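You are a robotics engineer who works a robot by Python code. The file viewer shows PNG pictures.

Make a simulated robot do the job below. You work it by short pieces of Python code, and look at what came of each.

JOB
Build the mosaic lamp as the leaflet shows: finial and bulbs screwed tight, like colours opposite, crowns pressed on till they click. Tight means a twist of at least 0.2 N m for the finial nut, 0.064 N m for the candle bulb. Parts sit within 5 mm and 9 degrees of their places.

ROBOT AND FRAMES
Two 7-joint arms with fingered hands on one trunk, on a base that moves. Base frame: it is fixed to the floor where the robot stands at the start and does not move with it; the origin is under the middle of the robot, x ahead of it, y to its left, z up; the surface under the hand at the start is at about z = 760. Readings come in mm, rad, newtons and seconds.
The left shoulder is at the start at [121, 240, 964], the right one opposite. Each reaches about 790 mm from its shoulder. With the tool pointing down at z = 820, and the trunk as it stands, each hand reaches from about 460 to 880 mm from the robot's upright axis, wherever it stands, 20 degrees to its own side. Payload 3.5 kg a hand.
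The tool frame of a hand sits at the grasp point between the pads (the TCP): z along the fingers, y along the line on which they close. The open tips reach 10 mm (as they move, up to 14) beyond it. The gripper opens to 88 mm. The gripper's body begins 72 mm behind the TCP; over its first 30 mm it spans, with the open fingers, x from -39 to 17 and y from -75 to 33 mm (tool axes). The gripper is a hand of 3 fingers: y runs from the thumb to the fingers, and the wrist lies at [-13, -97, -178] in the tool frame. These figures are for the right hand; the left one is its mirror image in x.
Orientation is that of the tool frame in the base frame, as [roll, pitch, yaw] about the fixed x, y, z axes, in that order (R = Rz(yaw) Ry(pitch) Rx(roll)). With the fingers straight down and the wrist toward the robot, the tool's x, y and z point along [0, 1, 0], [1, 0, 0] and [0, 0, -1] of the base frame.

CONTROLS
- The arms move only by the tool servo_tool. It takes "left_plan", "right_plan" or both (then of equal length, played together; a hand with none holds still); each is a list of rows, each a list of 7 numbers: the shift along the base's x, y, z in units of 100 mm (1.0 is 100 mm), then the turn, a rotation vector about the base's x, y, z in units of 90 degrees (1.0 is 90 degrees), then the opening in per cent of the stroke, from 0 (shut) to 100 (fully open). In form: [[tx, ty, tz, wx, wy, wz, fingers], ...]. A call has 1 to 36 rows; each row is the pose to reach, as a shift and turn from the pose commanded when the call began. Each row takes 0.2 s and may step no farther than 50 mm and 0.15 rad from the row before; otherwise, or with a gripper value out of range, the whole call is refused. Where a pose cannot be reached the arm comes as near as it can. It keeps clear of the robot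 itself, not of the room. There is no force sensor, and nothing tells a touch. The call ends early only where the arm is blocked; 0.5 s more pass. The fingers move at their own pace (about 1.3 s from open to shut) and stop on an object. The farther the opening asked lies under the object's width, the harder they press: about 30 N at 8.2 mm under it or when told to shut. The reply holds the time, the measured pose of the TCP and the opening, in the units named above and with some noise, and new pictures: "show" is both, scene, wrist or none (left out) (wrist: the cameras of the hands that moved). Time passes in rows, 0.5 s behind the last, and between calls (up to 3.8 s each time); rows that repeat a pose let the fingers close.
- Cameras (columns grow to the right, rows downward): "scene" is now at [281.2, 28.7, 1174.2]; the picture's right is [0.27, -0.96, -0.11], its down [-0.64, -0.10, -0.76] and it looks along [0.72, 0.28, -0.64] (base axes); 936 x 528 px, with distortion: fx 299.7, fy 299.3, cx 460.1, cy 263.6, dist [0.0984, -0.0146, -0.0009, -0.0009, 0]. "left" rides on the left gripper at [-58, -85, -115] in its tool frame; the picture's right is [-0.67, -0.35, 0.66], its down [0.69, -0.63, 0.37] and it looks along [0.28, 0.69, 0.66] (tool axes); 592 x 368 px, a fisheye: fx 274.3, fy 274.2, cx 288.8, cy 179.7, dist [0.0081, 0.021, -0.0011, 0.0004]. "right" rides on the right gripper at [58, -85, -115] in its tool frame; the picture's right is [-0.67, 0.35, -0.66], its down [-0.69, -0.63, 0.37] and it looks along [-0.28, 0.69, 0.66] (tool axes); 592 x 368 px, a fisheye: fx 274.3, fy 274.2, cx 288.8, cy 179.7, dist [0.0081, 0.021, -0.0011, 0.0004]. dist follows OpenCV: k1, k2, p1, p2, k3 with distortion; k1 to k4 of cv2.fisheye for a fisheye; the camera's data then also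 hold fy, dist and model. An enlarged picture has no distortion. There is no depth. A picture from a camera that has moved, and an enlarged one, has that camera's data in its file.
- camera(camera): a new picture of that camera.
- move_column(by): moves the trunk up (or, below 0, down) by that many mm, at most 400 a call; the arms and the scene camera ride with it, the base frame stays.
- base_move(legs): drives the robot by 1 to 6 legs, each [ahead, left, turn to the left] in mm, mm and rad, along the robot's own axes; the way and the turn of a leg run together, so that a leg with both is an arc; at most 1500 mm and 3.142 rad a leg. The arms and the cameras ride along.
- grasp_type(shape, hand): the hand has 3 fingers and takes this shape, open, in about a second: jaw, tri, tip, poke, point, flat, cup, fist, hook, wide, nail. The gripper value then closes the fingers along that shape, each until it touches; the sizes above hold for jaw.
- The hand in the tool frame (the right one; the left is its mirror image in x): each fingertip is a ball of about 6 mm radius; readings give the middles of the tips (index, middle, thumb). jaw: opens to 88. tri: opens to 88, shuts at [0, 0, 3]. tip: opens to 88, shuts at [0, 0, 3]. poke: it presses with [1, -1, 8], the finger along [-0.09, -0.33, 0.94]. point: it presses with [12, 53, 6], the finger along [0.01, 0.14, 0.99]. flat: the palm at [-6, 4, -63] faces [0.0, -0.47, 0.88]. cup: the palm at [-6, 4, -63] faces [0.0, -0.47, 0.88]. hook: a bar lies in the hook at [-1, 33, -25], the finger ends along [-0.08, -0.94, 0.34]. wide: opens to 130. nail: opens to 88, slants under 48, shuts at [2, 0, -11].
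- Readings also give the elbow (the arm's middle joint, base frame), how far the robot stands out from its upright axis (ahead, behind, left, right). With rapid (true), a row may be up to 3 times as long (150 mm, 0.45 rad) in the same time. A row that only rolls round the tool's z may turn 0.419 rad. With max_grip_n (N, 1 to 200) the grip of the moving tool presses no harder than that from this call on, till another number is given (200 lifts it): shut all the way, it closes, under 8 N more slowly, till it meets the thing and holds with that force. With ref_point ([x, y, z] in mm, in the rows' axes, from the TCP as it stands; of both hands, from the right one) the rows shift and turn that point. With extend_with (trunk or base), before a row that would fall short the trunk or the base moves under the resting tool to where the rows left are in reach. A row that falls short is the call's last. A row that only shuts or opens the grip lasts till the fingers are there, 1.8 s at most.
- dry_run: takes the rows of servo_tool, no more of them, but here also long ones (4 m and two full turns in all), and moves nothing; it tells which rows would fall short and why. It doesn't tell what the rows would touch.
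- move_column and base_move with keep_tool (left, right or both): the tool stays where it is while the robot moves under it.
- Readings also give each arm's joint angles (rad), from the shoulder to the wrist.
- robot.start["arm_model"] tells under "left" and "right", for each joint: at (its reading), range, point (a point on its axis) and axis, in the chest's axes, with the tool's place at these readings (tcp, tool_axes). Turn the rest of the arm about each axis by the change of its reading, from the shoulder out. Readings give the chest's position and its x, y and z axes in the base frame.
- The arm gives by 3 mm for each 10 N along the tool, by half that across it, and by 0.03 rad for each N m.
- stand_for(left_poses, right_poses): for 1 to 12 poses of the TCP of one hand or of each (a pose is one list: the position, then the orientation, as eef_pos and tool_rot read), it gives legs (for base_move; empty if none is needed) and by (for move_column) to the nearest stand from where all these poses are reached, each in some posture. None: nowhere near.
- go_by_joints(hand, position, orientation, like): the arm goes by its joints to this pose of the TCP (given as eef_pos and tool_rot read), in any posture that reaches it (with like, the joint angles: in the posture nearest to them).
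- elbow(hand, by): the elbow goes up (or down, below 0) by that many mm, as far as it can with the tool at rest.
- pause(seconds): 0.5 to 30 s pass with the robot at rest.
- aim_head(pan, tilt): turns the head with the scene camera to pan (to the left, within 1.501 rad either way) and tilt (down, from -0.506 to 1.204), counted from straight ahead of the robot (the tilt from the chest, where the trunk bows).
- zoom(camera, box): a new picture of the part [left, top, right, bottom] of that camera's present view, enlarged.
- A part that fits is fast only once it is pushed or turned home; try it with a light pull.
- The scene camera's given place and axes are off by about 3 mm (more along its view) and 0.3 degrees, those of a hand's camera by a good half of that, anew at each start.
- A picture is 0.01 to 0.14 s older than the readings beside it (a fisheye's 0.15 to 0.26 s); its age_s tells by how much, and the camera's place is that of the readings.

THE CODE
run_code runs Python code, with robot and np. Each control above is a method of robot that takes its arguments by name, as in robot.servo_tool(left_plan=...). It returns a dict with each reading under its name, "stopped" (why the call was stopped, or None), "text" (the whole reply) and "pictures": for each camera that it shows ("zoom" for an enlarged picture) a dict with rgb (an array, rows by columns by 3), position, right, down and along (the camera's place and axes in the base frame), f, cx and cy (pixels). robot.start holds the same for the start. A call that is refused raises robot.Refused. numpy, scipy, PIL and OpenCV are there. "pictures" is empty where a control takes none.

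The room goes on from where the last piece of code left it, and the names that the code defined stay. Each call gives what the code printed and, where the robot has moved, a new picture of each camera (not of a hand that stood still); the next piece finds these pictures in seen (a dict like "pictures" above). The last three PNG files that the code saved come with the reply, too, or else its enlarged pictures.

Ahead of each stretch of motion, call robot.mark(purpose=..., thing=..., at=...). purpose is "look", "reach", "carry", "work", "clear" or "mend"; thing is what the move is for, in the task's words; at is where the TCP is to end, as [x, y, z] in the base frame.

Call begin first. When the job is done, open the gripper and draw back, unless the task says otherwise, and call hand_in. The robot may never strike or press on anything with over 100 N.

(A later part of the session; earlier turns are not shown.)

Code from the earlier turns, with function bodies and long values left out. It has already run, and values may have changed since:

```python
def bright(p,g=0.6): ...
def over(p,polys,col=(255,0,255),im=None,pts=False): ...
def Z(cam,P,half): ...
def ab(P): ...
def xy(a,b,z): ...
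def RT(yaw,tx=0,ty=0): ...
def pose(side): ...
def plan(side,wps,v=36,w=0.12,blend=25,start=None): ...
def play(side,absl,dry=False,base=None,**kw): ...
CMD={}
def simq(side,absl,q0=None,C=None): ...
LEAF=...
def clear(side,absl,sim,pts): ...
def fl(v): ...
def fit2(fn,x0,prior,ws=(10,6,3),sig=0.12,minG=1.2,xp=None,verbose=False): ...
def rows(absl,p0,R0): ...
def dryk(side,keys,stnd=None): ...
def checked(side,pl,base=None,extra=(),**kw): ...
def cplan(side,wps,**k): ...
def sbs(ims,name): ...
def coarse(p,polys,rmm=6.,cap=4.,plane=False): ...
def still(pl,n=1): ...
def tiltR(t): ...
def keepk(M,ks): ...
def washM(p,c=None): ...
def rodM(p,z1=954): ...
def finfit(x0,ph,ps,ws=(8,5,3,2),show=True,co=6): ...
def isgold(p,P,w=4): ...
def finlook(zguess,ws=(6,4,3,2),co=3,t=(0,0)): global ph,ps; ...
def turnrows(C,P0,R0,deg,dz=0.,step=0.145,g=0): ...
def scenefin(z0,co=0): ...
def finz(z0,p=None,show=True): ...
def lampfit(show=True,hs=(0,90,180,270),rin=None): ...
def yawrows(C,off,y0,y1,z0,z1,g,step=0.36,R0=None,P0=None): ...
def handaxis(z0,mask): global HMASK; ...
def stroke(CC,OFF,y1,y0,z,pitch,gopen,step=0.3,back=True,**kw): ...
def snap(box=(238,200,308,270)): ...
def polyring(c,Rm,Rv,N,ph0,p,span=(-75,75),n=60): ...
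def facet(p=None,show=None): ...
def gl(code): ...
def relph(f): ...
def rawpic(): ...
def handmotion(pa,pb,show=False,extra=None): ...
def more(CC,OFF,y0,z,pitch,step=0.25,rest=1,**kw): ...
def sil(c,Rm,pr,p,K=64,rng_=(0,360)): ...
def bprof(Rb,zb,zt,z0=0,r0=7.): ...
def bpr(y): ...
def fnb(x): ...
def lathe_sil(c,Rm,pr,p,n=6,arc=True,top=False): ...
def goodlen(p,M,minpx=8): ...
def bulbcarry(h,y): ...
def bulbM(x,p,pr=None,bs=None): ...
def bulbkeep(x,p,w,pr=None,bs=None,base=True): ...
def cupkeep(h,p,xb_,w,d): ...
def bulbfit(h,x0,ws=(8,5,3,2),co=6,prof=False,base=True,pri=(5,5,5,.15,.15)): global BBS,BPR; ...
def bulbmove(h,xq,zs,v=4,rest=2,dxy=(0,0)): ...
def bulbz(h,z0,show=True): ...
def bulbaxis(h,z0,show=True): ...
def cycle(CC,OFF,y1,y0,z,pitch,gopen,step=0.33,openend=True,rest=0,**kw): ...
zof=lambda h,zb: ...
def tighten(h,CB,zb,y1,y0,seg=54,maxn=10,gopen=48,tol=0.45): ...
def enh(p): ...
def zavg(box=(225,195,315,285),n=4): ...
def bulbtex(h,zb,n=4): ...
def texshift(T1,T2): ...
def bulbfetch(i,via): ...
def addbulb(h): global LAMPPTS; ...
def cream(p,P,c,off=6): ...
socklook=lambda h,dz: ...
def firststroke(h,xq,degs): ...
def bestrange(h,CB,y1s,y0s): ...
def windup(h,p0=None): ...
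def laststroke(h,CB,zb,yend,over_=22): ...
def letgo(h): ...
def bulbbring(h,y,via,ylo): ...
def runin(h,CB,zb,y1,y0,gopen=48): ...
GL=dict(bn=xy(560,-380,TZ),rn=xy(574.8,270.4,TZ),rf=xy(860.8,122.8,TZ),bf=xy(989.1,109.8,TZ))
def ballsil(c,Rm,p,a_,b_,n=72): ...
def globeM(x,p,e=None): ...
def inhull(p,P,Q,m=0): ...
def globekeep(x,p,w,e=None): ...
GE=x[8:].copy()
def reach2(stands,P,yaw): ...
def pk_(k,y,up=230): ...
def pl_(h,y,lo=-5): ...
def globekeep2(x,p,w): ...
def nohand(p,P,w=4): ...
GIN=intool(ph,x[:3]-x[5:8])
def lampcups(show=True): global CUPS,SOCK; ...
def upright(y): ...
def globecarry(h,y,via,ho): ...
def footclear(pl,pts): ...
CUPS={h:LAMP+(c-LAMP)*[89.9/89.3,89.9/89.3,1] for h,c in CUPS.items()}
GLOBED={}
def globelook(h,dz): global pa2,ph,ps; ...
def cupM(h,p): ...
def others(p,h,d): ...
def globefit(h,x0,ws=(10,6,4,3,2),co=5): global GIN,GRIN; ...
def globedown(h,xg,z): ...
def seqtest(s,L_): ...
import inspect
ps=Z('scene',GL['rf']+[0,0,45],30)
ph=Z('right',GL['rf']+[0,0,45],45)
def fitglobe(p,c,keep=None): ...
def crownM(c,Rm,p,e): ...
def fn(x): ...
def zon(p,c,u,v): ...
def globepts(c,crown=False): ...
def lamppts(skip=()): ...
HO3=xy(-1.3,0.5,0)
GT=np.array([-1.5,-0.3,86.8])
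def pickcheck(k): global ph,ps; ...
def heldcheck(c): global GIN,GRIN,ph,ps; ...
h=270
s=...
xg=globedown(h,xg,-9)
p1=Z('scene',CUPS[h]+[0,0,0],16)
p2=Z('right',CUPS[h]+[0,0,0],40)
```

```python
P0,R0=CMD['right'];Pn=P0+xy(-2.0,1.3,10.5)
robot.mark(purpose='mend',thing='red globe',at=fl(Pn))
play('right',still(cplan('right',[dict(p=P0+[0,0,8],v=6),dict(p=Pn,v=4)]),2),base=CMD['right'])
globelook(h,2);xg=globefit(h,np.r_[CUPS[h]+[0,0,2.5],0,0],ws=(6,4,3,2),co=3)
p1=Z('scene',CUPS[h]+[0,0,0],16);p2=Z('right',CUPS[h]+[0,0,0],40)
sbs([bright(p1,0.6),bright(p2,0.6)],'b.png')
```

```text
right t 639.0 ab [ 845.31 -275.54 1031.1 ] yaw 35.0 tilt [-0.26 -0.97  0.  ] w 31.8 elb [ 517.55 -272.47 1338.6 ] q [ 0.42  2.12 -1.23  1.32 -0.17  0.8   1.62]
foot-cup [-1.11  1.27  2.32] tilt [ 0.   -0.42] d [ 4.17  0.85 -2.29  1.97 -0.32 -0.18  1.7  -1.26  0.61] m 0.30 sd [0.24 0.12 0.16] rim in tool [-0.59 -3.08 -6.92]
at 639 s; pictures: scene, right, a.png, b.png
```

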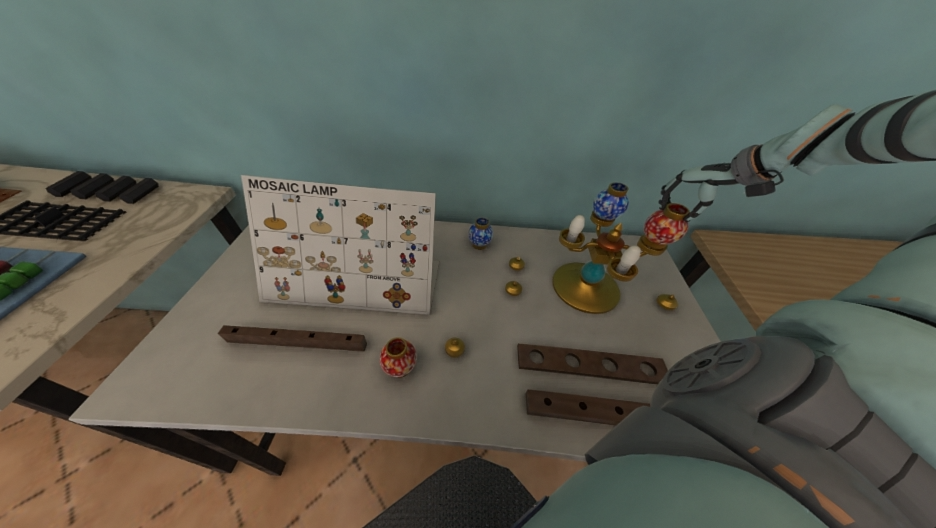

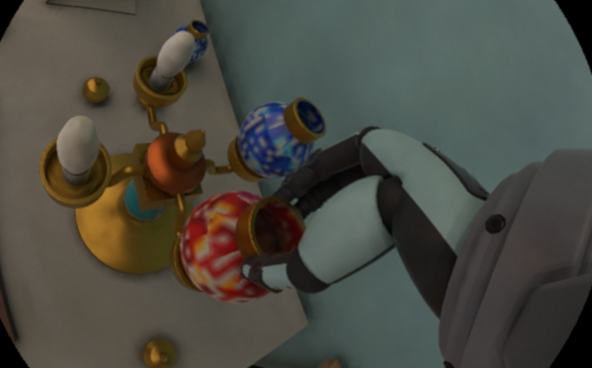

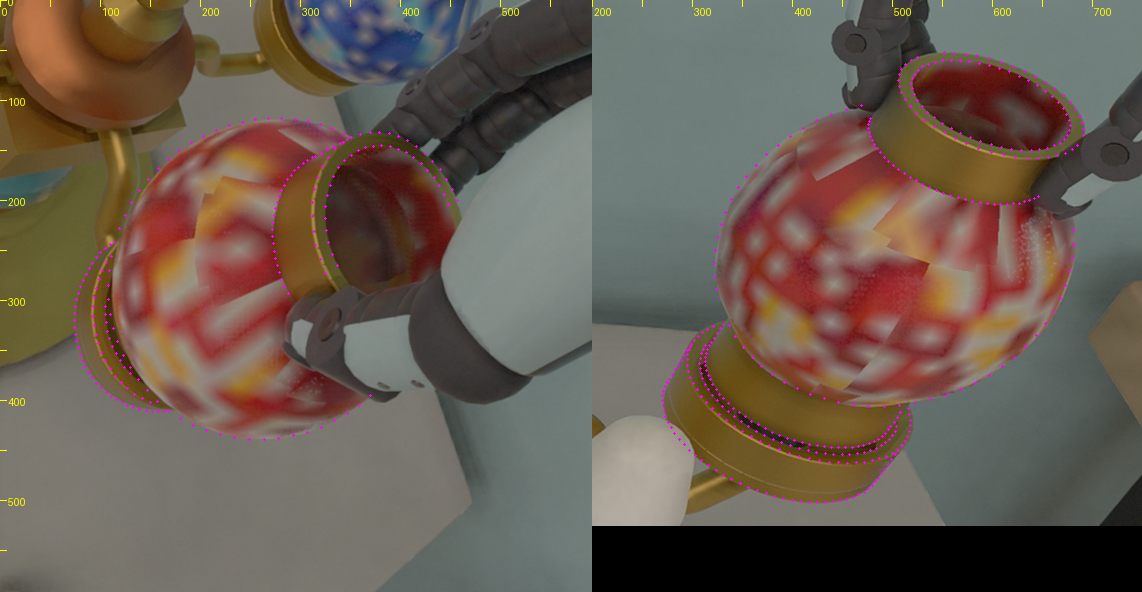

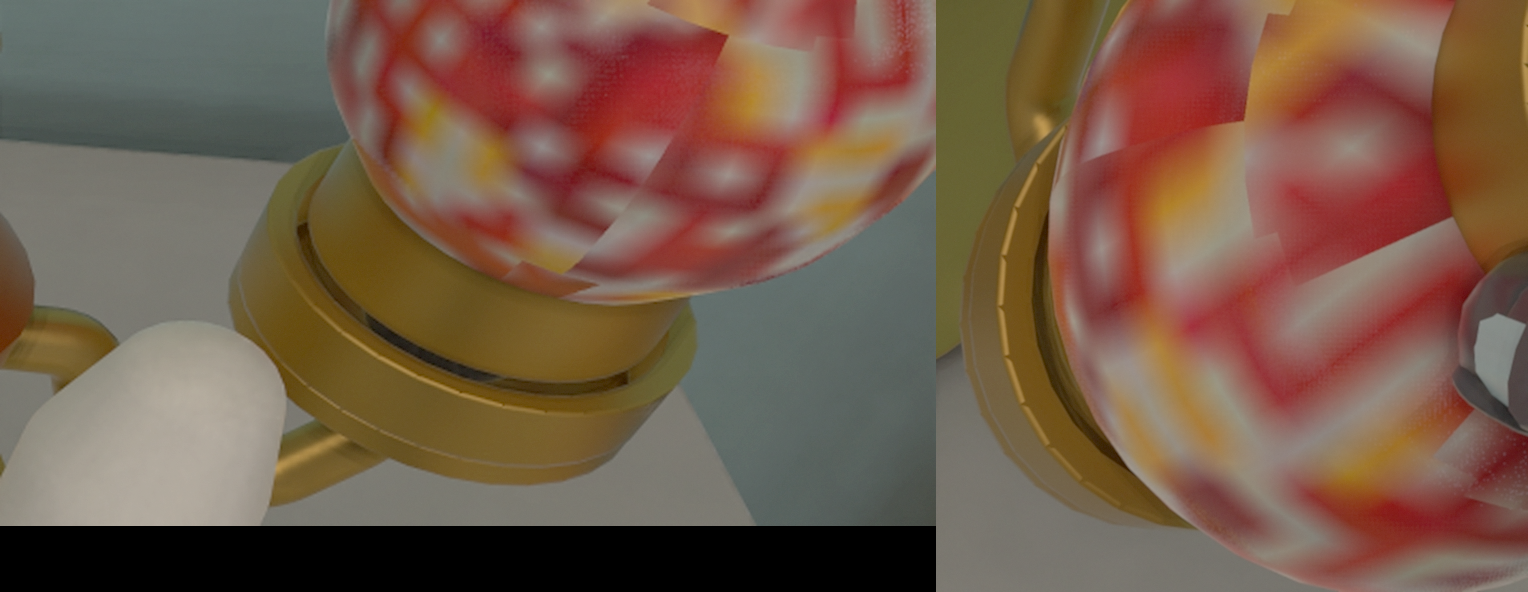

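```python
P0,R0=CMD['right'];Pn=P0+xy(0.3,-0.5,-5.5)
robot.mark(purpose='carry',thing='red globe',at=fl(Pn-[0,0,10]))
play('right',still(cplan('right',[dict(p=Pn,v=3)]),1),base=CMD['right'])
globelook(h,-3);xg=globefit(h,np.r_[CUPS[h]+[0,0,-3],0,0],ws=(6,4,3,2),co=3)
p1=Z('scene',CUPS[h]+[0,0,0],16);p2=Z('right',CUPS[h]+[0,0,0],40)
sbs([bright(p1,0.6),bright(p2,0.6)],'b.png');print(ab(CMD['right'][0]))
```

```text
right t 640.1 ab [ 845.6  -273.87 1026.  ] yaw 35.0 tilt [-0.44 -0.92  0.01] w 31.8 elb [ 521.57 -273.73 1335.9 ] q [ 0.42  2.11 -1.24  1.31 -0.17  0.79  1.62]
foot-cup [-0.77  0.81 -2.72] tilt [-0.25 -0.34] d [ 1.7   1.97 -2.74  1.79 -0.36  0.21  1.32 -0.98  1.24] m 0.31 sd [0.22 0.13 0.18] rim in tool [-0.5  -2.23 -5.73]
[ 845.7  -275.48 1026.29]
at 640 s; pictures: scene, right, a.png, b.png
```

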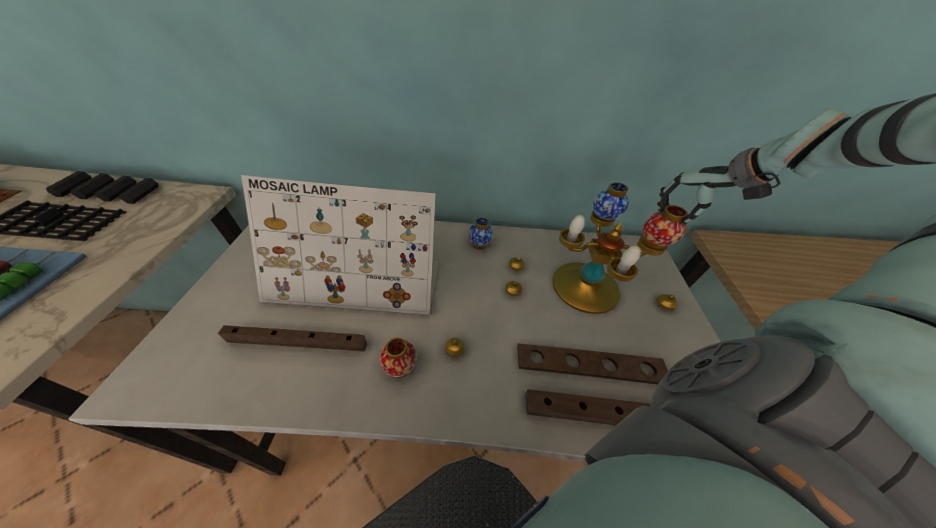

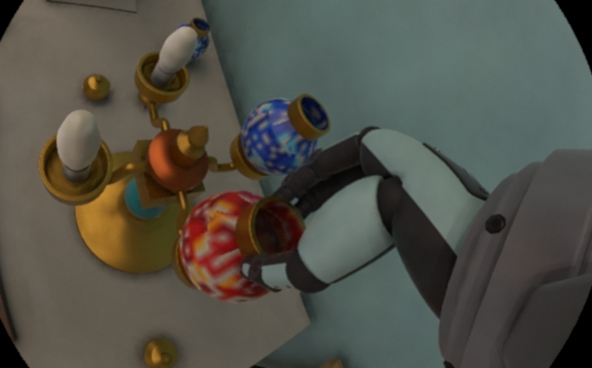

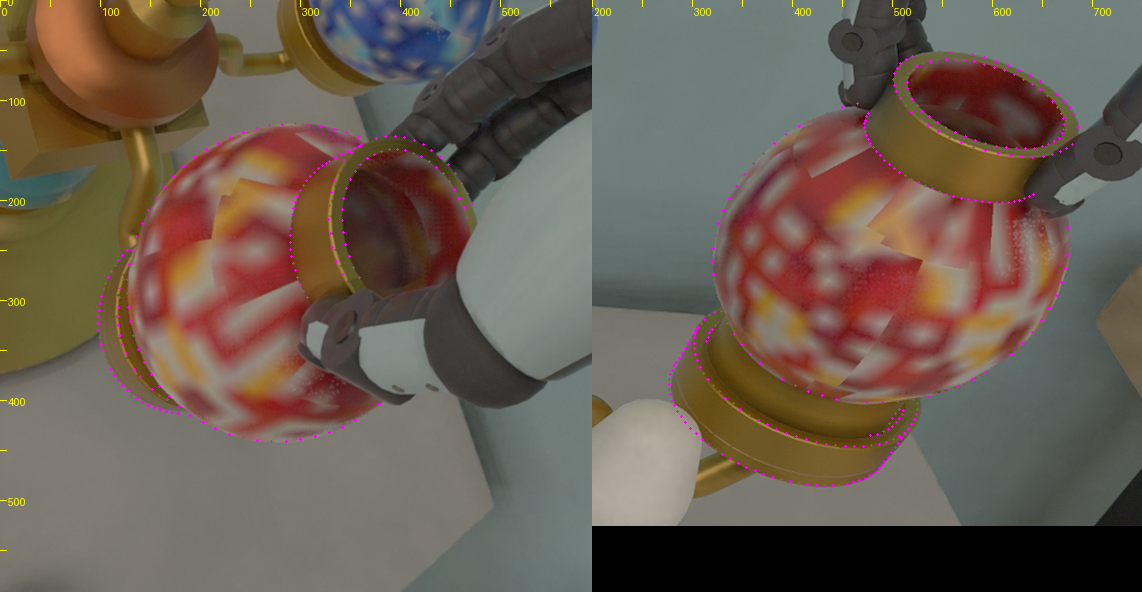

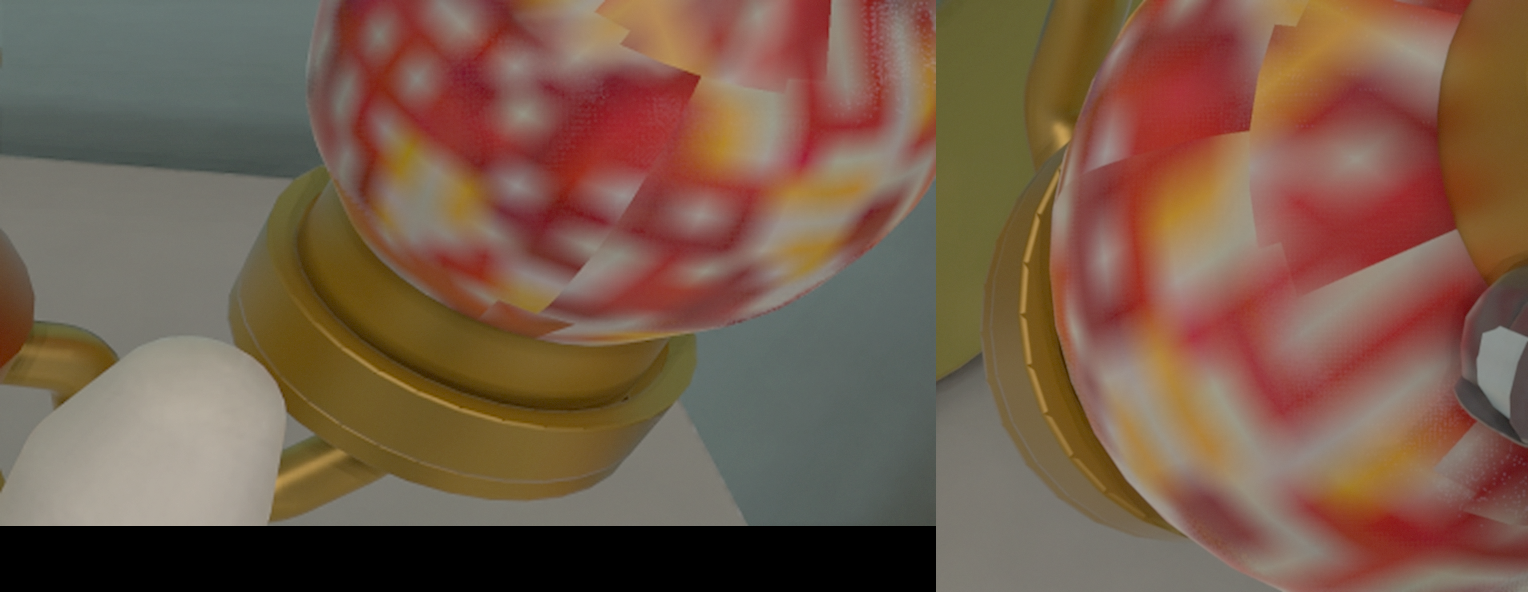

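```python
P0,R0=CMD['right'];Pn=P0+xy(0.5,-0.4,-10.8)
play('right',still(cplan('right',[dict(p=Pn,v=4.5)]),1),base=CMD['right'])
globelook(h,-11);xg=globefit(h,np.r_[CUPS[h]+[0,0,-11],0,0],ws=(6,4,3,2),co=3);print(ab(CMD['right'][0]))
```

```text
right t 641.2 ab [ 845.2 -274.7 1017.7] yaw 35.0 tilt [-0.44 -0.92  0.01] w 31.8 elb [ 523.86 -274.48 1330.4 ] q [ 0.42  2.09 -1.25  1.31 -0.15  0.77  1.6 ]
foot-cup [ -0.78   1.31 -10.37] tilt [ 0.46 -0.09] d [ 2.92 -0.1  -0.4   1.95 -0.23  0.58  1.29 -1.    1.42] m 0.28 sd [0.25 0.22 0.19] rim in tool [-1.08 -2.49 -6.64]
[ 846.2  -275.88 1015.49]
at 641 s; pictures: scene, right, a.png
```

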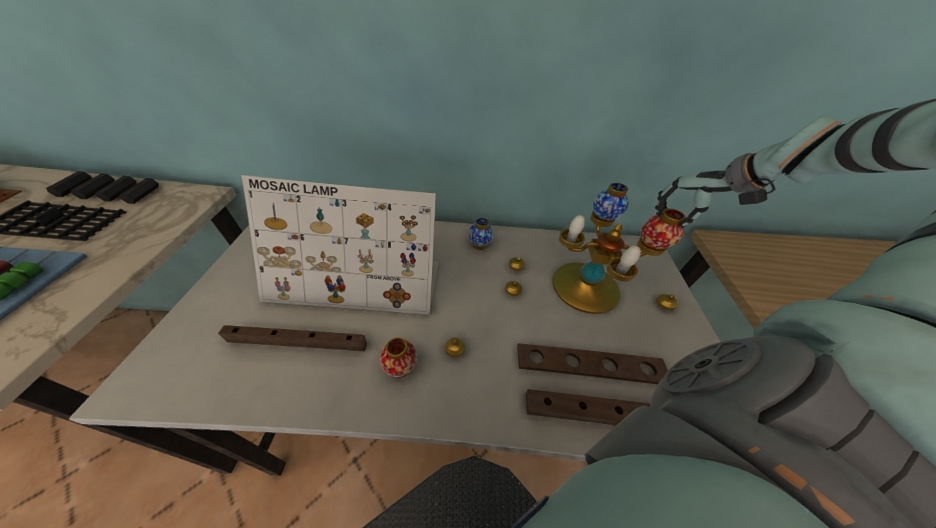

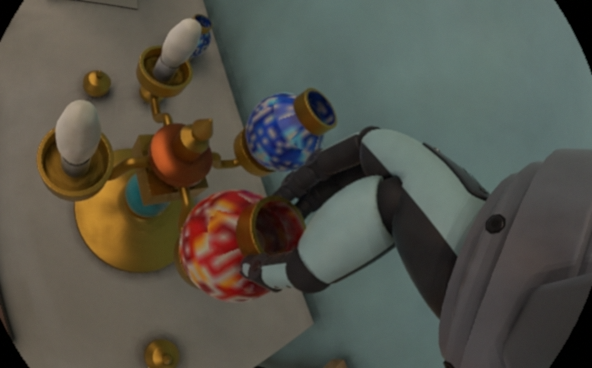

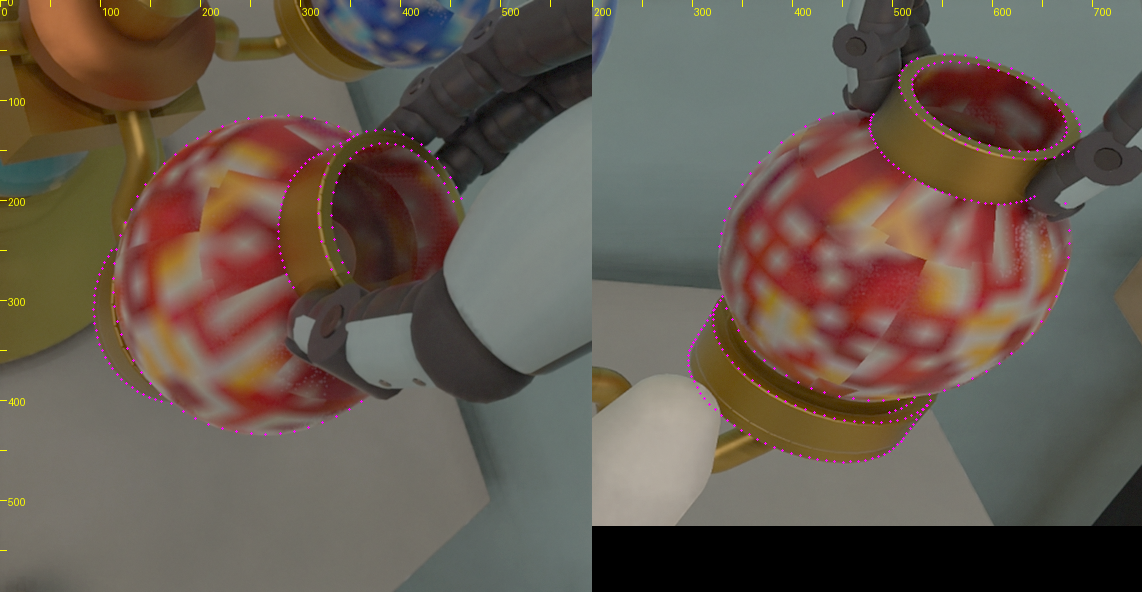

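```python
GLOBED[270]=1
for yp in(75,90,100):
  Rg=RT(yp);G=GL['rn']+HO3-Rg@GT
  for yy in(45,60,75):
    Tq=CUPS[90]+[0,0,-13.5+87]
    print(yp,yy,dryk('right',[(CMD['right'][0]+[0,0,60],CMD['right'][1]),(G+[0,0,130],Rg),(G,Rg),(G+[0,0,240],Rg),(Tq+[0,0,120],RT(yy)),(Tq,RT(yy))]))
```

```text
75 45 2, 3, 4|joint 1, 2|42.0,0.052
75 60 2, 3, 4|joint 1, 2|42.0,0.052
75 75 2, 3, 4, 5, 6|joint 1, 2|42.0,0.052
90 45 2, 3, 4|joint 1, 2|37.0,0.052
90 60 2, 3, 4|joint 1, 2|37.0,0.052
90 75 2, 3, 4, 5, 6|joint 1, 2|37.0,0.052
100 45 OK
100 60 OK
100 75 OK
at 641 s; pictures: scene
```

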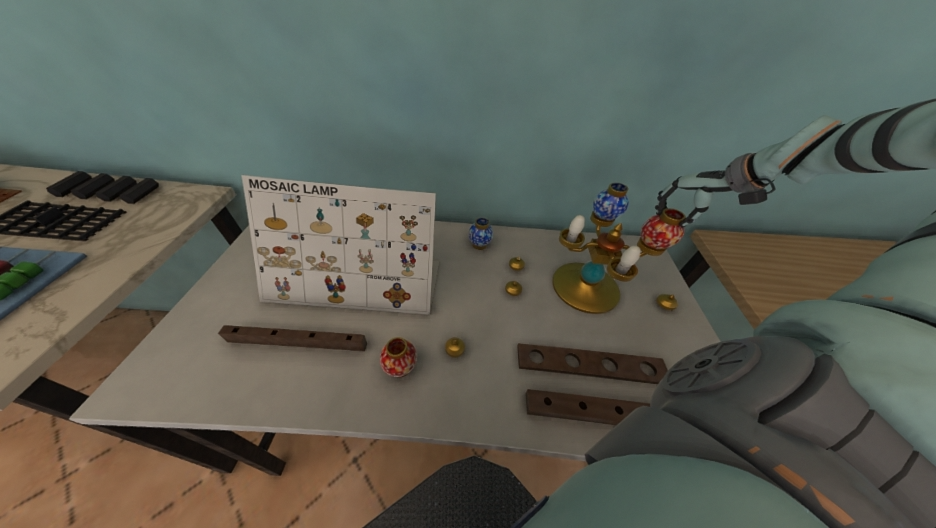

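```python
def dry(side,pl,base=None):
    base=base or CMD[side];k=max(1,int(np.ceil(len(pl)/36)));sub=pl[::-1][::k][::-1]
    return robot.dry_run(**{side+'_plan':rows(sub,*base)})['text'].split('\n')[0][:260]
P0,R0=CMD['right']
for yp,vz,va in((90,1075,780),(100,1075,780),(110,1075,780),(90,1060,800),(80,1060,800)):
    Rg=RT(yp);G=GL['rn']+HO3-Rg@GT
    pl=cplan('right',[dict(p=P0+[0,0,52],v=22),dict(p=xy(va,-80,vz),R=RT(35+0.45*(yp-35))),dict(p=G+xy(20,-40,130),R=Rg),dict(p=G+[0,0,80]),dict(p=G,v=25)],v=38)
    ex=[(G+[0,0,200],Rg,0),(CUPS[90]+[0,0,180],RT(60),0),(CUPS[90]+[0,0,73],RT(60),0)]
    sim=simq('right',pl)
    print(yp,vz,va,len(pl),dry('right',pl+ex),sim[-1][0],clear('right',pl,sim,lamppts()))
```

```text
90 1075 780 25 every row is in reach [-0.93  2.53  0.55  2.38 -0.13 -0.36  2.09] [342. 145.  45. 117.]
100 1075 780 25 every row is in reach [-1.02  2.5   0.69  2.17 -0.44  0.12  2.05] [328. 145.  45. 117.]
110 1075 780 25 every row is in reach [ 0.74  0.88 -0.98  1.89 -2.21  1.05  2.55] [111. 118.  45. 117.]
90 1060 800 25 every row is in reach [-0.94  2.53  0.56  2.37 -0.11 -0.36  2.07] [340. 145.  45. 117.]
80 1060 800 25 right hand would fall short: row 20, 21, 22, 23, 24, 25, 26 (row 20: joint 1, 2 at its end (1 is at the shoulder); short by 34.0 mm and 0.017 rad; another posture of the arm reaches the last pose; with extend_with the robot looks for a place from which the row [-0.94  2.47  0.58  2.43  0.14 -0.48  1.99] [335. 145.  45. 117.]
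at 641 s; pictures: scene
```

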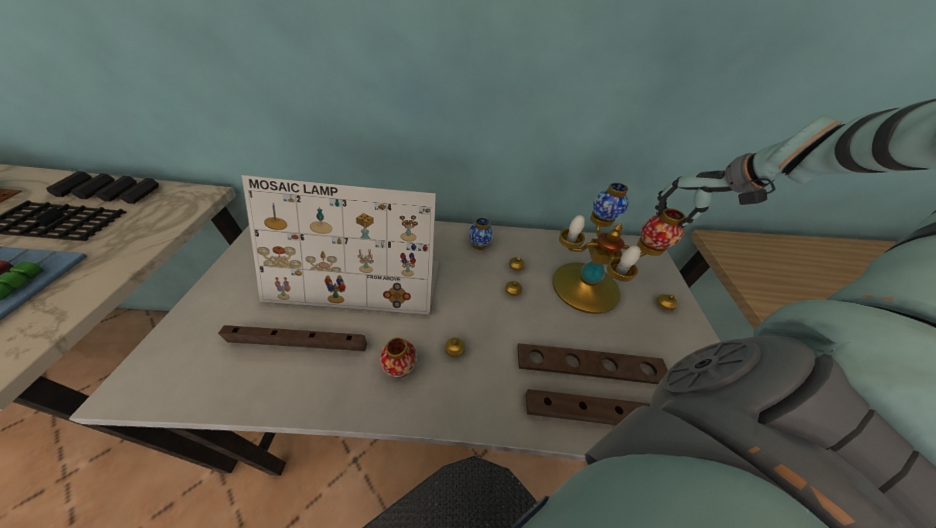

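```python
yp=108;Rg=RT(yp);G=GL['rn']+HO3-Rg@GT
P0,R0=CMD['right']
rel=[(P0+[0,0,1.5],R0,72)]
pl=rel+plan('right',[dict(p=P0+[0,0,54],v=22),dict(p=xy(780,-80,1072),R=RT(35+0.5*(yp-35))),dict(p=G+xy(15,-30,135),R=Rg),dict(p=G+[0,0,85]),dict(p=G+[0,0,32],v=25)],v=38,start=rel[0])
print(dry('right',pl+[(G,Rg,0),(G+[0,0,200],Rg,0),(CUPS[90]+[0,0,180],RT(65),0),(CUPS[90]+[0,0,73],RT(65),0)]))
robot.mark(purpose='clear',thing='red globe',at=fl(P0+[0,0,54]))
play('right',[(P0,R0,72)]+pl[1:5],base=CMD['right'])
robot.mark(purpose='reach',thing='red globe',at=fl(G))
checked('right',still(pl[5:],2))
it=pickcheck('rn')
```

```text
every row is in reach
right t 643.9 ab [ 839.14 -252.51 1070.6 ] yaw 39.1 tilt [-0.32 -0.69  0.  ] w 63.8 elb [ 508.98 -266.55 1359.3 ] q [ 0.41  2.2  -1.15  1.37 -0.24  0.87  1.64]
right t 649.1 ab [570.41 270.61 879.8 ] yaw 108.0 tilt [-0.09  0.    0.  ] w 63.9 elb [ 630.46 -109.25 1070.6 ] q [ 0.76  0.93 -0.93  2.   -2.23  1.1   2.64]
globe-model [ 0.07 -0.25 -0.44] in tool [ -3.33   0.19 119.28] m 0.2386191777543381 [0.06 0.16 0.26]
at 649 s; pictures: scene, right, a.png
```

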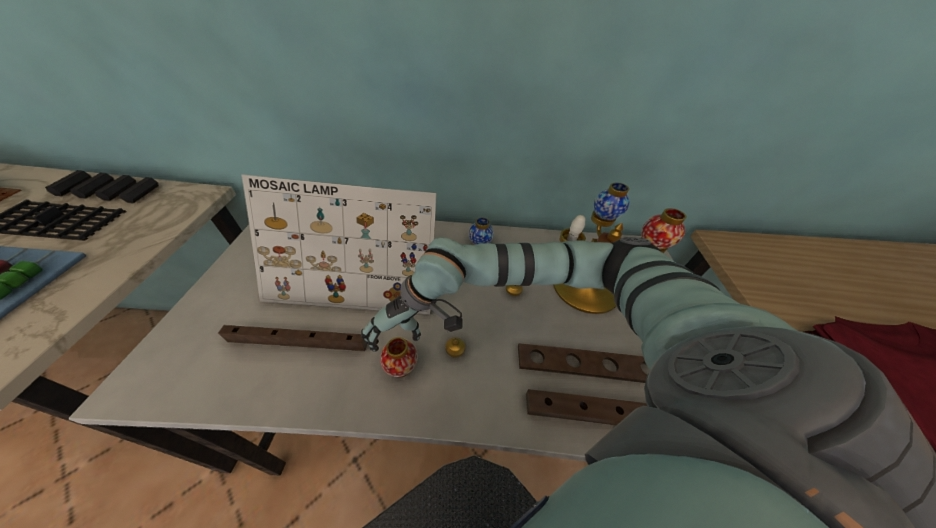

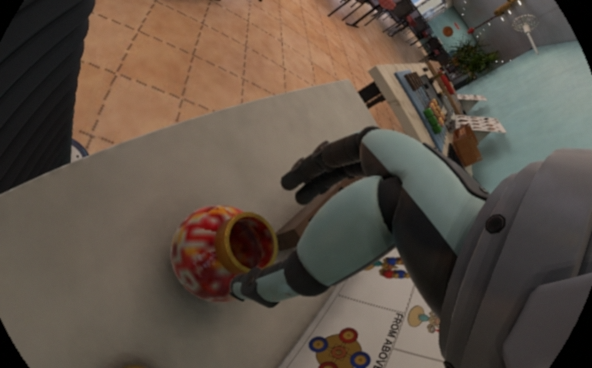

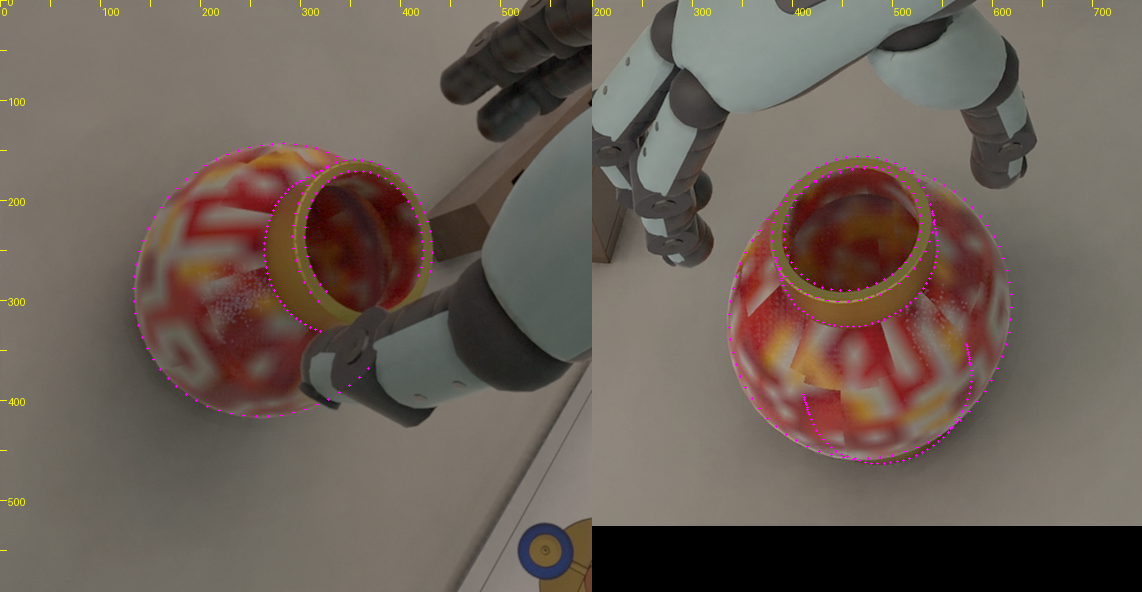

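```python
def globegrab(k,it,name):
    global G
    P0,R0=CMD['right'];G=P0+R0@(it-GT);print(ab(G))
    robot.mark(purpose='reach',thing=name,at=fl(G))
    pl=cplan('right',[dict(p=G,v=13)]);checked('right',still(pl,1)+[(G,R0,0)],max_grip_n=10)
    robot.mark(purpose='carry',thing=name,at=fl(G+[0,0,30]))
    play('right',still(cplan('right',[dict(p=G+[0,0,30],v=12)]),1),base=CMD['right'])
    return heldcheck(GL[k]+[0,0,29])
xh=globegrab('rn',it,'red globe')
```

```text
[572.76 272.24 847.82]
right t 652.0 ab [571.01 273.14 847.7 ] yaw 108.0 tilt [0.03 0.   0.  ] w 34.7 elb [ 620.49 -101.86 1058.2 ] q [ 0.73  0.89 -0.98  1.92 -2.24  1.03  2.61]
right t 653.3 ab [572.85 271.78 878.8 ] yaw 108.0 tilt [-0.09  0.    0.  ] w 32.5 elb [ 629.56 -104.82 1073.6 ] q [ 0.77  0.93 -0.94  1.98 -2.22  1.09  2.63]
foot [-0.04 -1.26  0.7 ] tilt [-0.72  1.06] d [-1.33 -0.35  0.67] m 0.25 GIN [ 0.61 -1.52 87.1 ] rim in tool [-1.45 -1.28 -5.46]
at 653 s; pictures: scene, right, a.png
```

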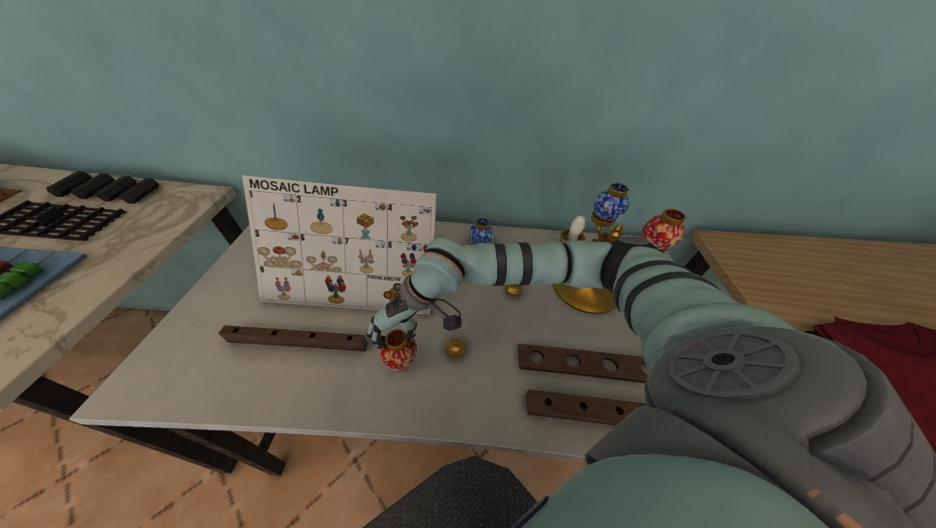

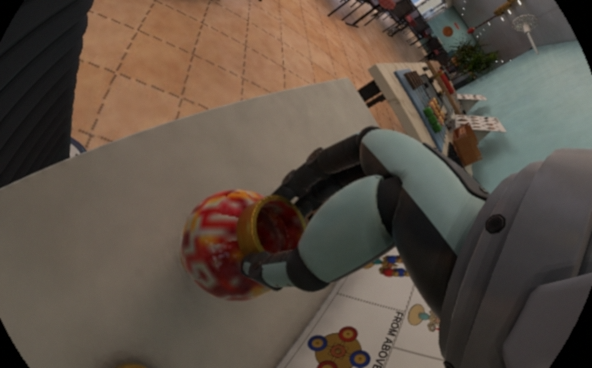

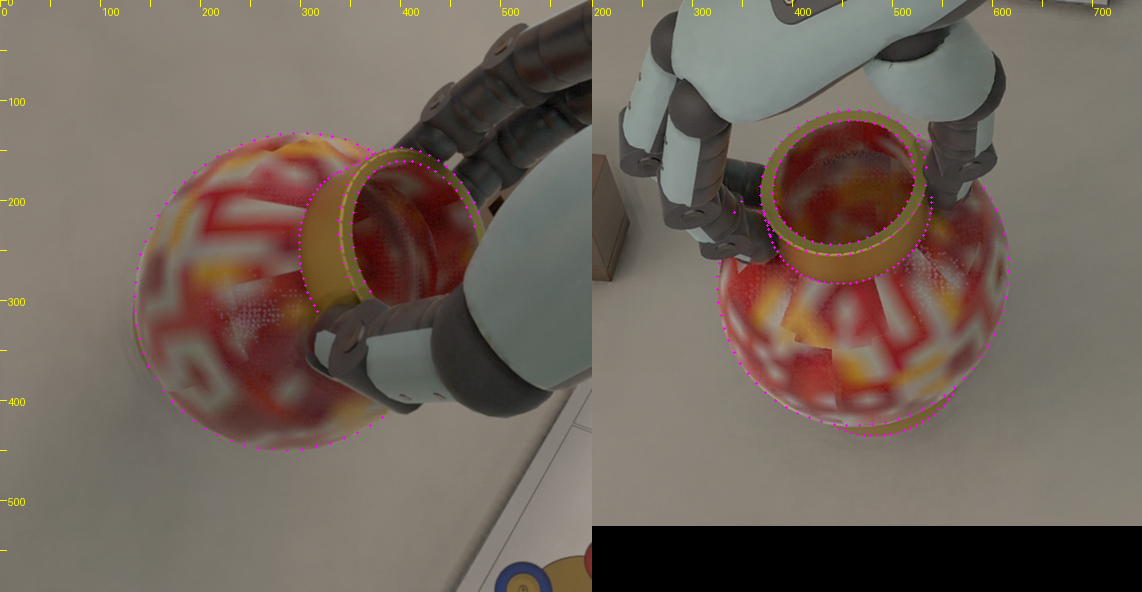

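```python
ho=CMD['right'][0]+CMD['right'][1]@GIN-xh[:3];print(ab(ho))
ho=xy(-1.5,0,1.0)
h=90;pts=lamppts()
for yy in(70,80,90,100):
    via=[xy(590,235,1000),xy(730,40,1112),CUPS[h]+xy(-12,14,176)]
    T,RQ,pl=globecarry(h,yy,via,ho)
    sim=simq('right',pl);print(yy,dry('right',pl+[(T-[0,0,25],RQ,0)]),sim[-1][0],clear('right',pl,sim,pts),clear('right',pl,sim,LEAF),len(pl))
print(footclear(pl,pts),min(footclear(pl,LEAF)))
```

```text
[-1.29  0.98 -0.48]
70 every row is in reach [ 0.29  1.87 -0.54  1.39 -0.92  1.08  1.74] [112. 119.  89. 131.] [342. 186. 158. 240.] 25
80 every row is in reach [ 0.34  1.77 -0.48  1.29 -1.07  1.31  1.54] [112. 119.  89. 129.] [342. 186. 158. 239.] 25
90 every row is in reach [ 0.45  1.68 -0.48  1.19 -1.23  1.54  1.32] [112. 119.  88. 130.] [342. 186. 158. 239.] 25
100 every row is in reach [ 0.58  1.61 -0.53  1.09 -1.39  1.76  1.09] [112. 119.  86. 126.] [342. 186. 158. 239.] 25
[400, 388, 375, 365, 351, 327, 300, 274, 249, 226, 204, 181, 158, 133, 103, 74, 48, 30, 22, 10, 0, -9, -24, -36, -35] 115
at 653 s; pictures: scene
```

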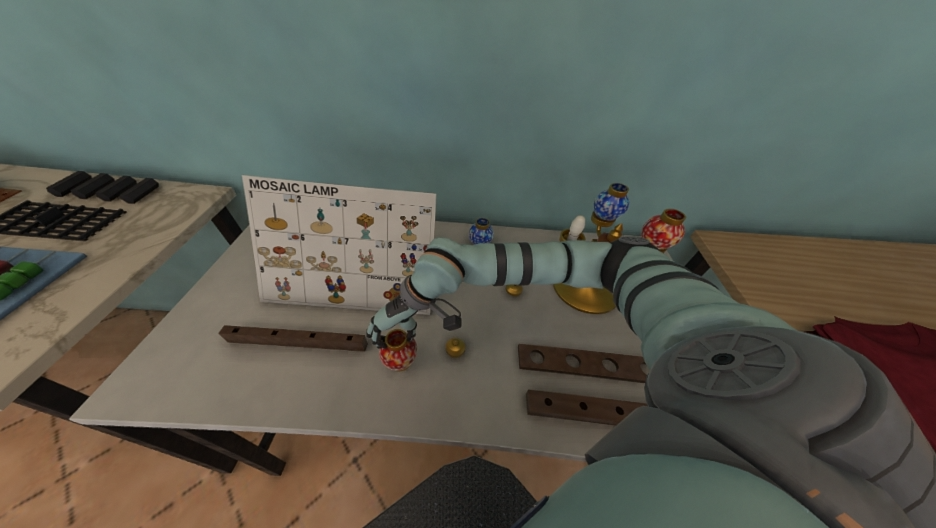

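```python
ho=xy(-2,0.3,-1.5)
T,RQ,pl=globecarry(h,82,via,ho)
robot.mark(purpose='carry',thing='red globe',at=fl(T-[0,0,20]))
checked('right',still(pl,2),extra=[(T-[0,0,24],RQ,0)])
globelook(h,8);xg=globefit(h,np.r_[CUPS[h]+[0,0,8],0,0],ws=(6,4,3,2))
p1=Z('scene',CUPS[h]+[0,0,0],16);p2=Z('right',CUPS[h]+[0,0,0],40)
sbs([bright(p1,0.6),bright(p2,0.6)],'b.png');print(ab(CMD['right'][0]))
```

```text
right t 659.4 ab [ 849.16  -95.1  1037.4 ] yaw 82.0 tilt [-0.15 -1.32  0.  ] w 31.4 elb [ 568.02 -269.79 1254.6 ] q [ 0.33  1.77 -0.47  1.29 -1.06  1.33  1.49]
foot-cup [1.06 1.2  7.18] tilt [0.18 0.19] d [ 1.39  1.09 -0.52  1.51  0.29 -0.3  -0.81  1.32  1.13] m 0.32 sd [0.24 0.1  0.18] rim in tool [-1.68 -1.61 -5.38]
[ 848.    -96.86 1037.1 ]
at 659 s; pictures: scene, right, a.png, b.png
```

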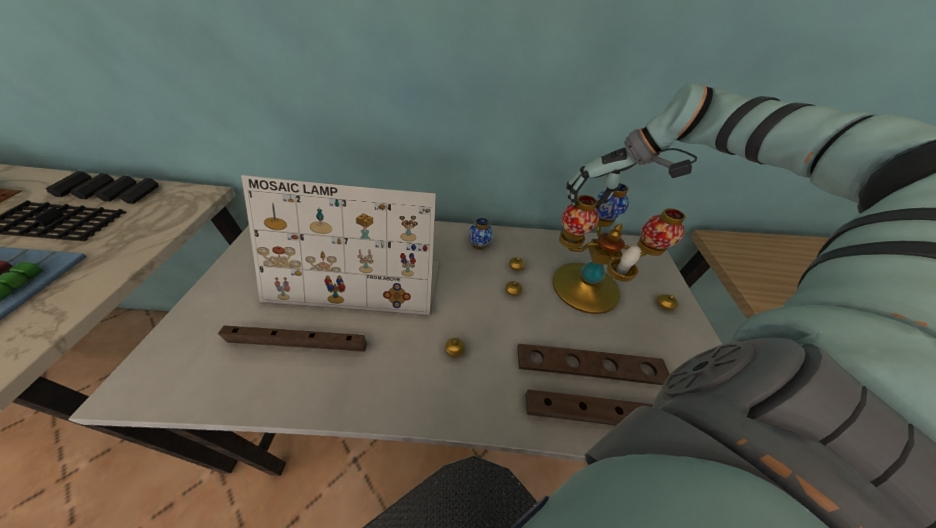

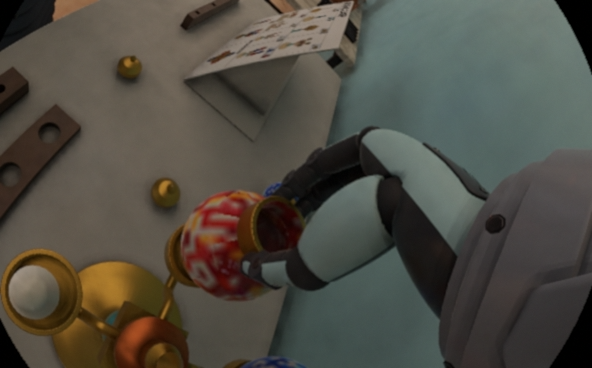

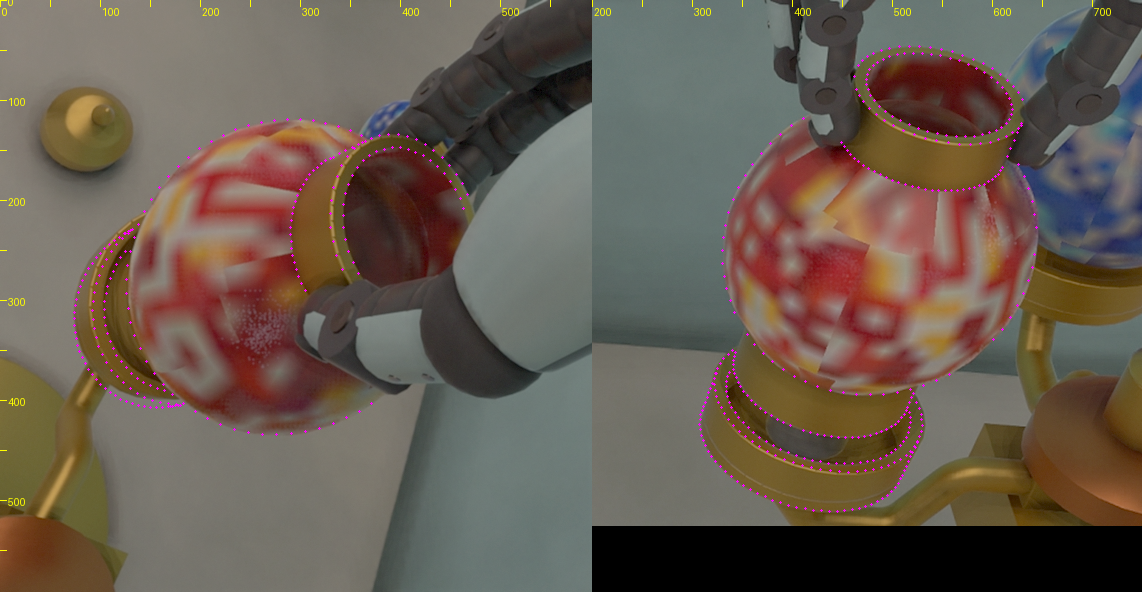

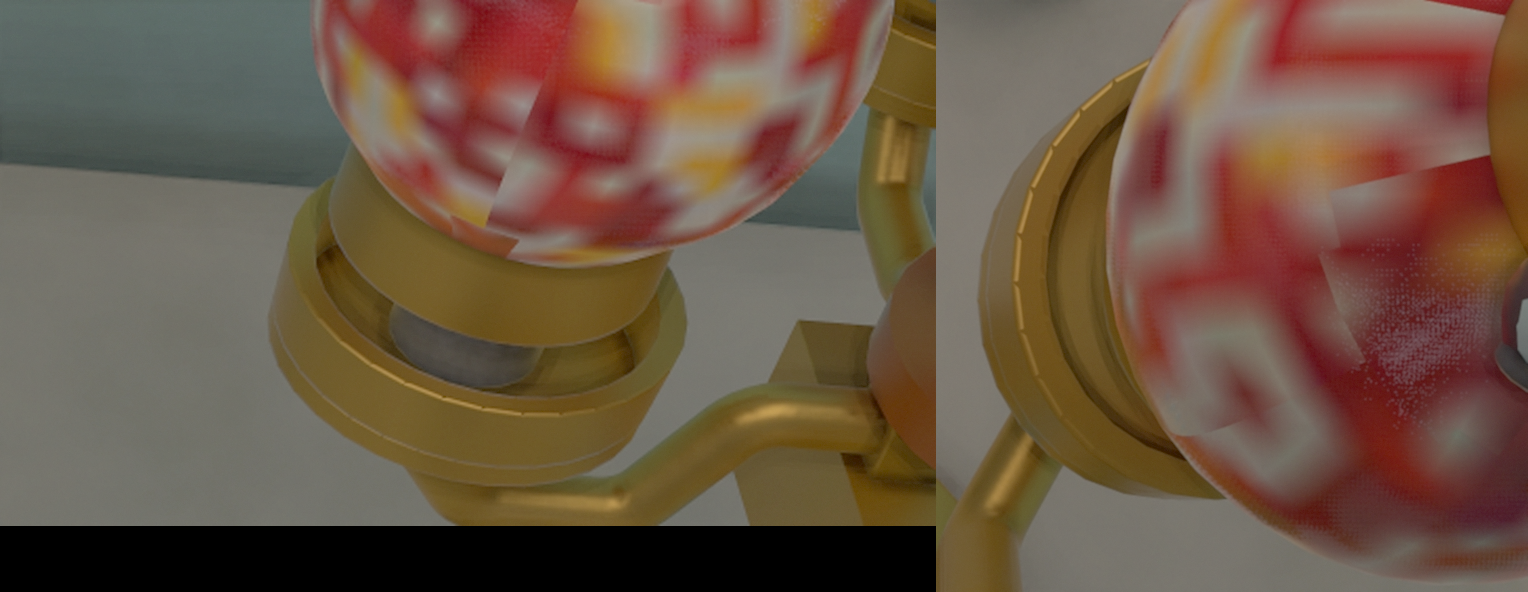

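```python
def across(p,c):
    v=c-p['position'];v/=np.linalg.norm(v);e1=np.cross(v,[0,0,1.]);e1/=np.linalg.norm(e1);return np.array([e1,np.cross(v,e1)]),v
def cupalone(h,p,X,ws=(6,4,3,2),co=4):
    "shift of the cup across the view; X: globe pose as it shows in this picture"
    B,v=across(p,CUPS[h]);G_=globeM(X,p);foot=sil(X[:3],tiltR(X[3:5]),[[GE[0],max(0,CUPS[h][2]-X[2])],[GE[0],16]],p)
    def kp(d,w):
        M=[l_+d for l_ in cupM(h,p)];kk=[~inhull(p,l_,G_[8],w+2)&~inhull(p,l_,foot,w+2) for l_ in M]
        if p['cam']=='scene':
            for q in others(p,h,-d): kk=[k&~inhull(p,l_,q,w+1) for k,l_ in zip(kk,M)]
        return kk
    x=B@coarse(p,keepk(cupM(h,p),kp(np.zeros(3),3)),co)
    for w in ws:
        kk=kp(x@B,w);fn=lambda x:[(p,l_+x@B) for l_ in keepk(cupM(h,p),kk)]
        x,m,sd=fit2(fn,x,[5,5],ws=(w,),minG=0.4)
    return x@B,m,sd,[l_ for _,l_ in fn(x)]
def globealone(p,X0,ws=(6,4,3,2),co=4,h=None):
    B,v=across(p,X0[:3]+[0,0,45]);mk=lambda x:np.r_[X0[:3]+x@B,X0[3:5]]
    def kp(X,w):
        kk=globekeep2(X,p,w);G_=globeM(X,p)
        if h is not None:
            for i in(3,6,7): kk[i]&=G_[i][:,2]>CUPS[h][2]+1.5
        return kk
    x=B@coarse(p,keepk(globeM(X0,p),kp(X0,3)),co)
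    for w in ws:
        kk=kp(mk(x),w);fn=lambda x:[(p,l_) for l_ in keepk(globeM(mk(x),p),kk)]
        x,m,sd=fit2(fn,x,[5,5],ws=(w,),minG=0.4)
    return mk(x),m,sd,[l_ for _,l_ in fn(x)]
def relfit(h,xg,pics):
    A=[];b=[];ims=[]
    for p in pics:
        X,m1,s1,L1=globealone(p,xg[:5],h=h);d,m2,s2,L2=cupalone(h,p,X)
        Bg,vg=across(p,xg[:3]+[0,0,45]);Bc,vc=across(p,CUPS[h])
        # a turn of the camera shifts both in proportion to their distance
        k=np.linalg.norm(xg[:3]+[0,0,45]-p['position'])/np.linalg.norm(CUPS[h]-p['position'])
        r=X[:3]-CUPS[h]-d*(1+k)/2
        A.append(Bg);b.append(Bg@r);ims.append(over(p,L1+L2,pts=True))
        print(p['cam'],'globe',ab(X[:3]-xg[:3]),'cup',ab(d),'m %.2f %.2f'%(m1,m2),s2)
    A=np.vstack(A);b=np.concatenate(b);r=np.linalg.lstsq(A,b,rcond=None)[0];print('foot-cup',ab(r),'res',A@r-b)
    sbs([ims[0],ims[1].crop((200,0,750,526))],'a.png');return np.r_[CUPS[h]+r,xg[3:5]]
xr=relfit(h,xg,[ph,ps])
```

```text
right globe [-1.17 -0.02 -0.56] cup [-2.89  1.2  -0.58] m 0.39 0.36 [0.06 0.05]
scene globe [-0.52 -0.42 -0.45] cup [-0.62 -0.33 -0.57] m 0.30 0.42 [0.06 0.06]
foot-cup [2.86 0.48 6.15] res [-0.01  0.13 -0.09 -0.08]
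at 659 s; pictures: a.png
```

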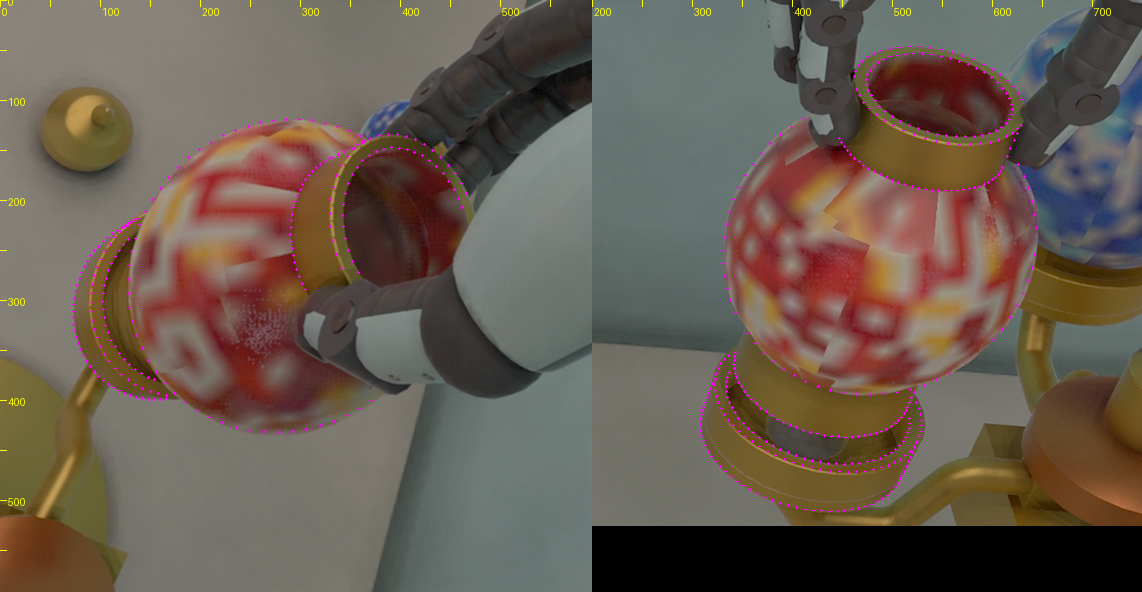

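```python
P0,R0=CMD['right'];Pn=P0+(CUPS[h]+[0,0,2.2]-xr[:3])
play('right',still(cplan('right',[dict(p=Pn,v=4)]),2),base=CMD['right'])
globelook(h,2);xg=globefit(h,np.r_[CUPS[h]+[0,0,2],0,0],ws=(6,4,3,2),co=3);xr=relfit(h,xg,[ph,ps])
```

```text
right t 660.5 ab [ 845.24  -97.36 1033.7 ] yaw 81.9 tilt [-0.21 -1.26  0.  ] w 31.4 elb [ 565.89 -268.78 1261.5 ] q [ 0.3   1.78 -0.47  1.31 -1.03  1.3   1.49]
foot-cup [-1.69  0.61  3.22] tilt [0.32 0.09] d [ 2.03  0.38  0.2   1.56  0.26 -0.15 -0.66  0.5   0.05] m 0.33 sd [0.2  0.08 0.16] rim in tool [-2.34 -0.75 -4.86]
right globe [-1.83  0.29 -0.74] cup [-1.97  0.27 -0.64] m 0.39 0.46 [0.11 0.05]
scene globe [-0.57 -0.29 -0.59] cup [-0.72 -0.34 -0.67] m 0.37 0.26 [0.06 0.06]
foot-cup [-1.73  0.64  3.3 ] res [ 0.01 -0.12  0.09  0.08]
at 661 s; pictures: scene, right, a.png
```

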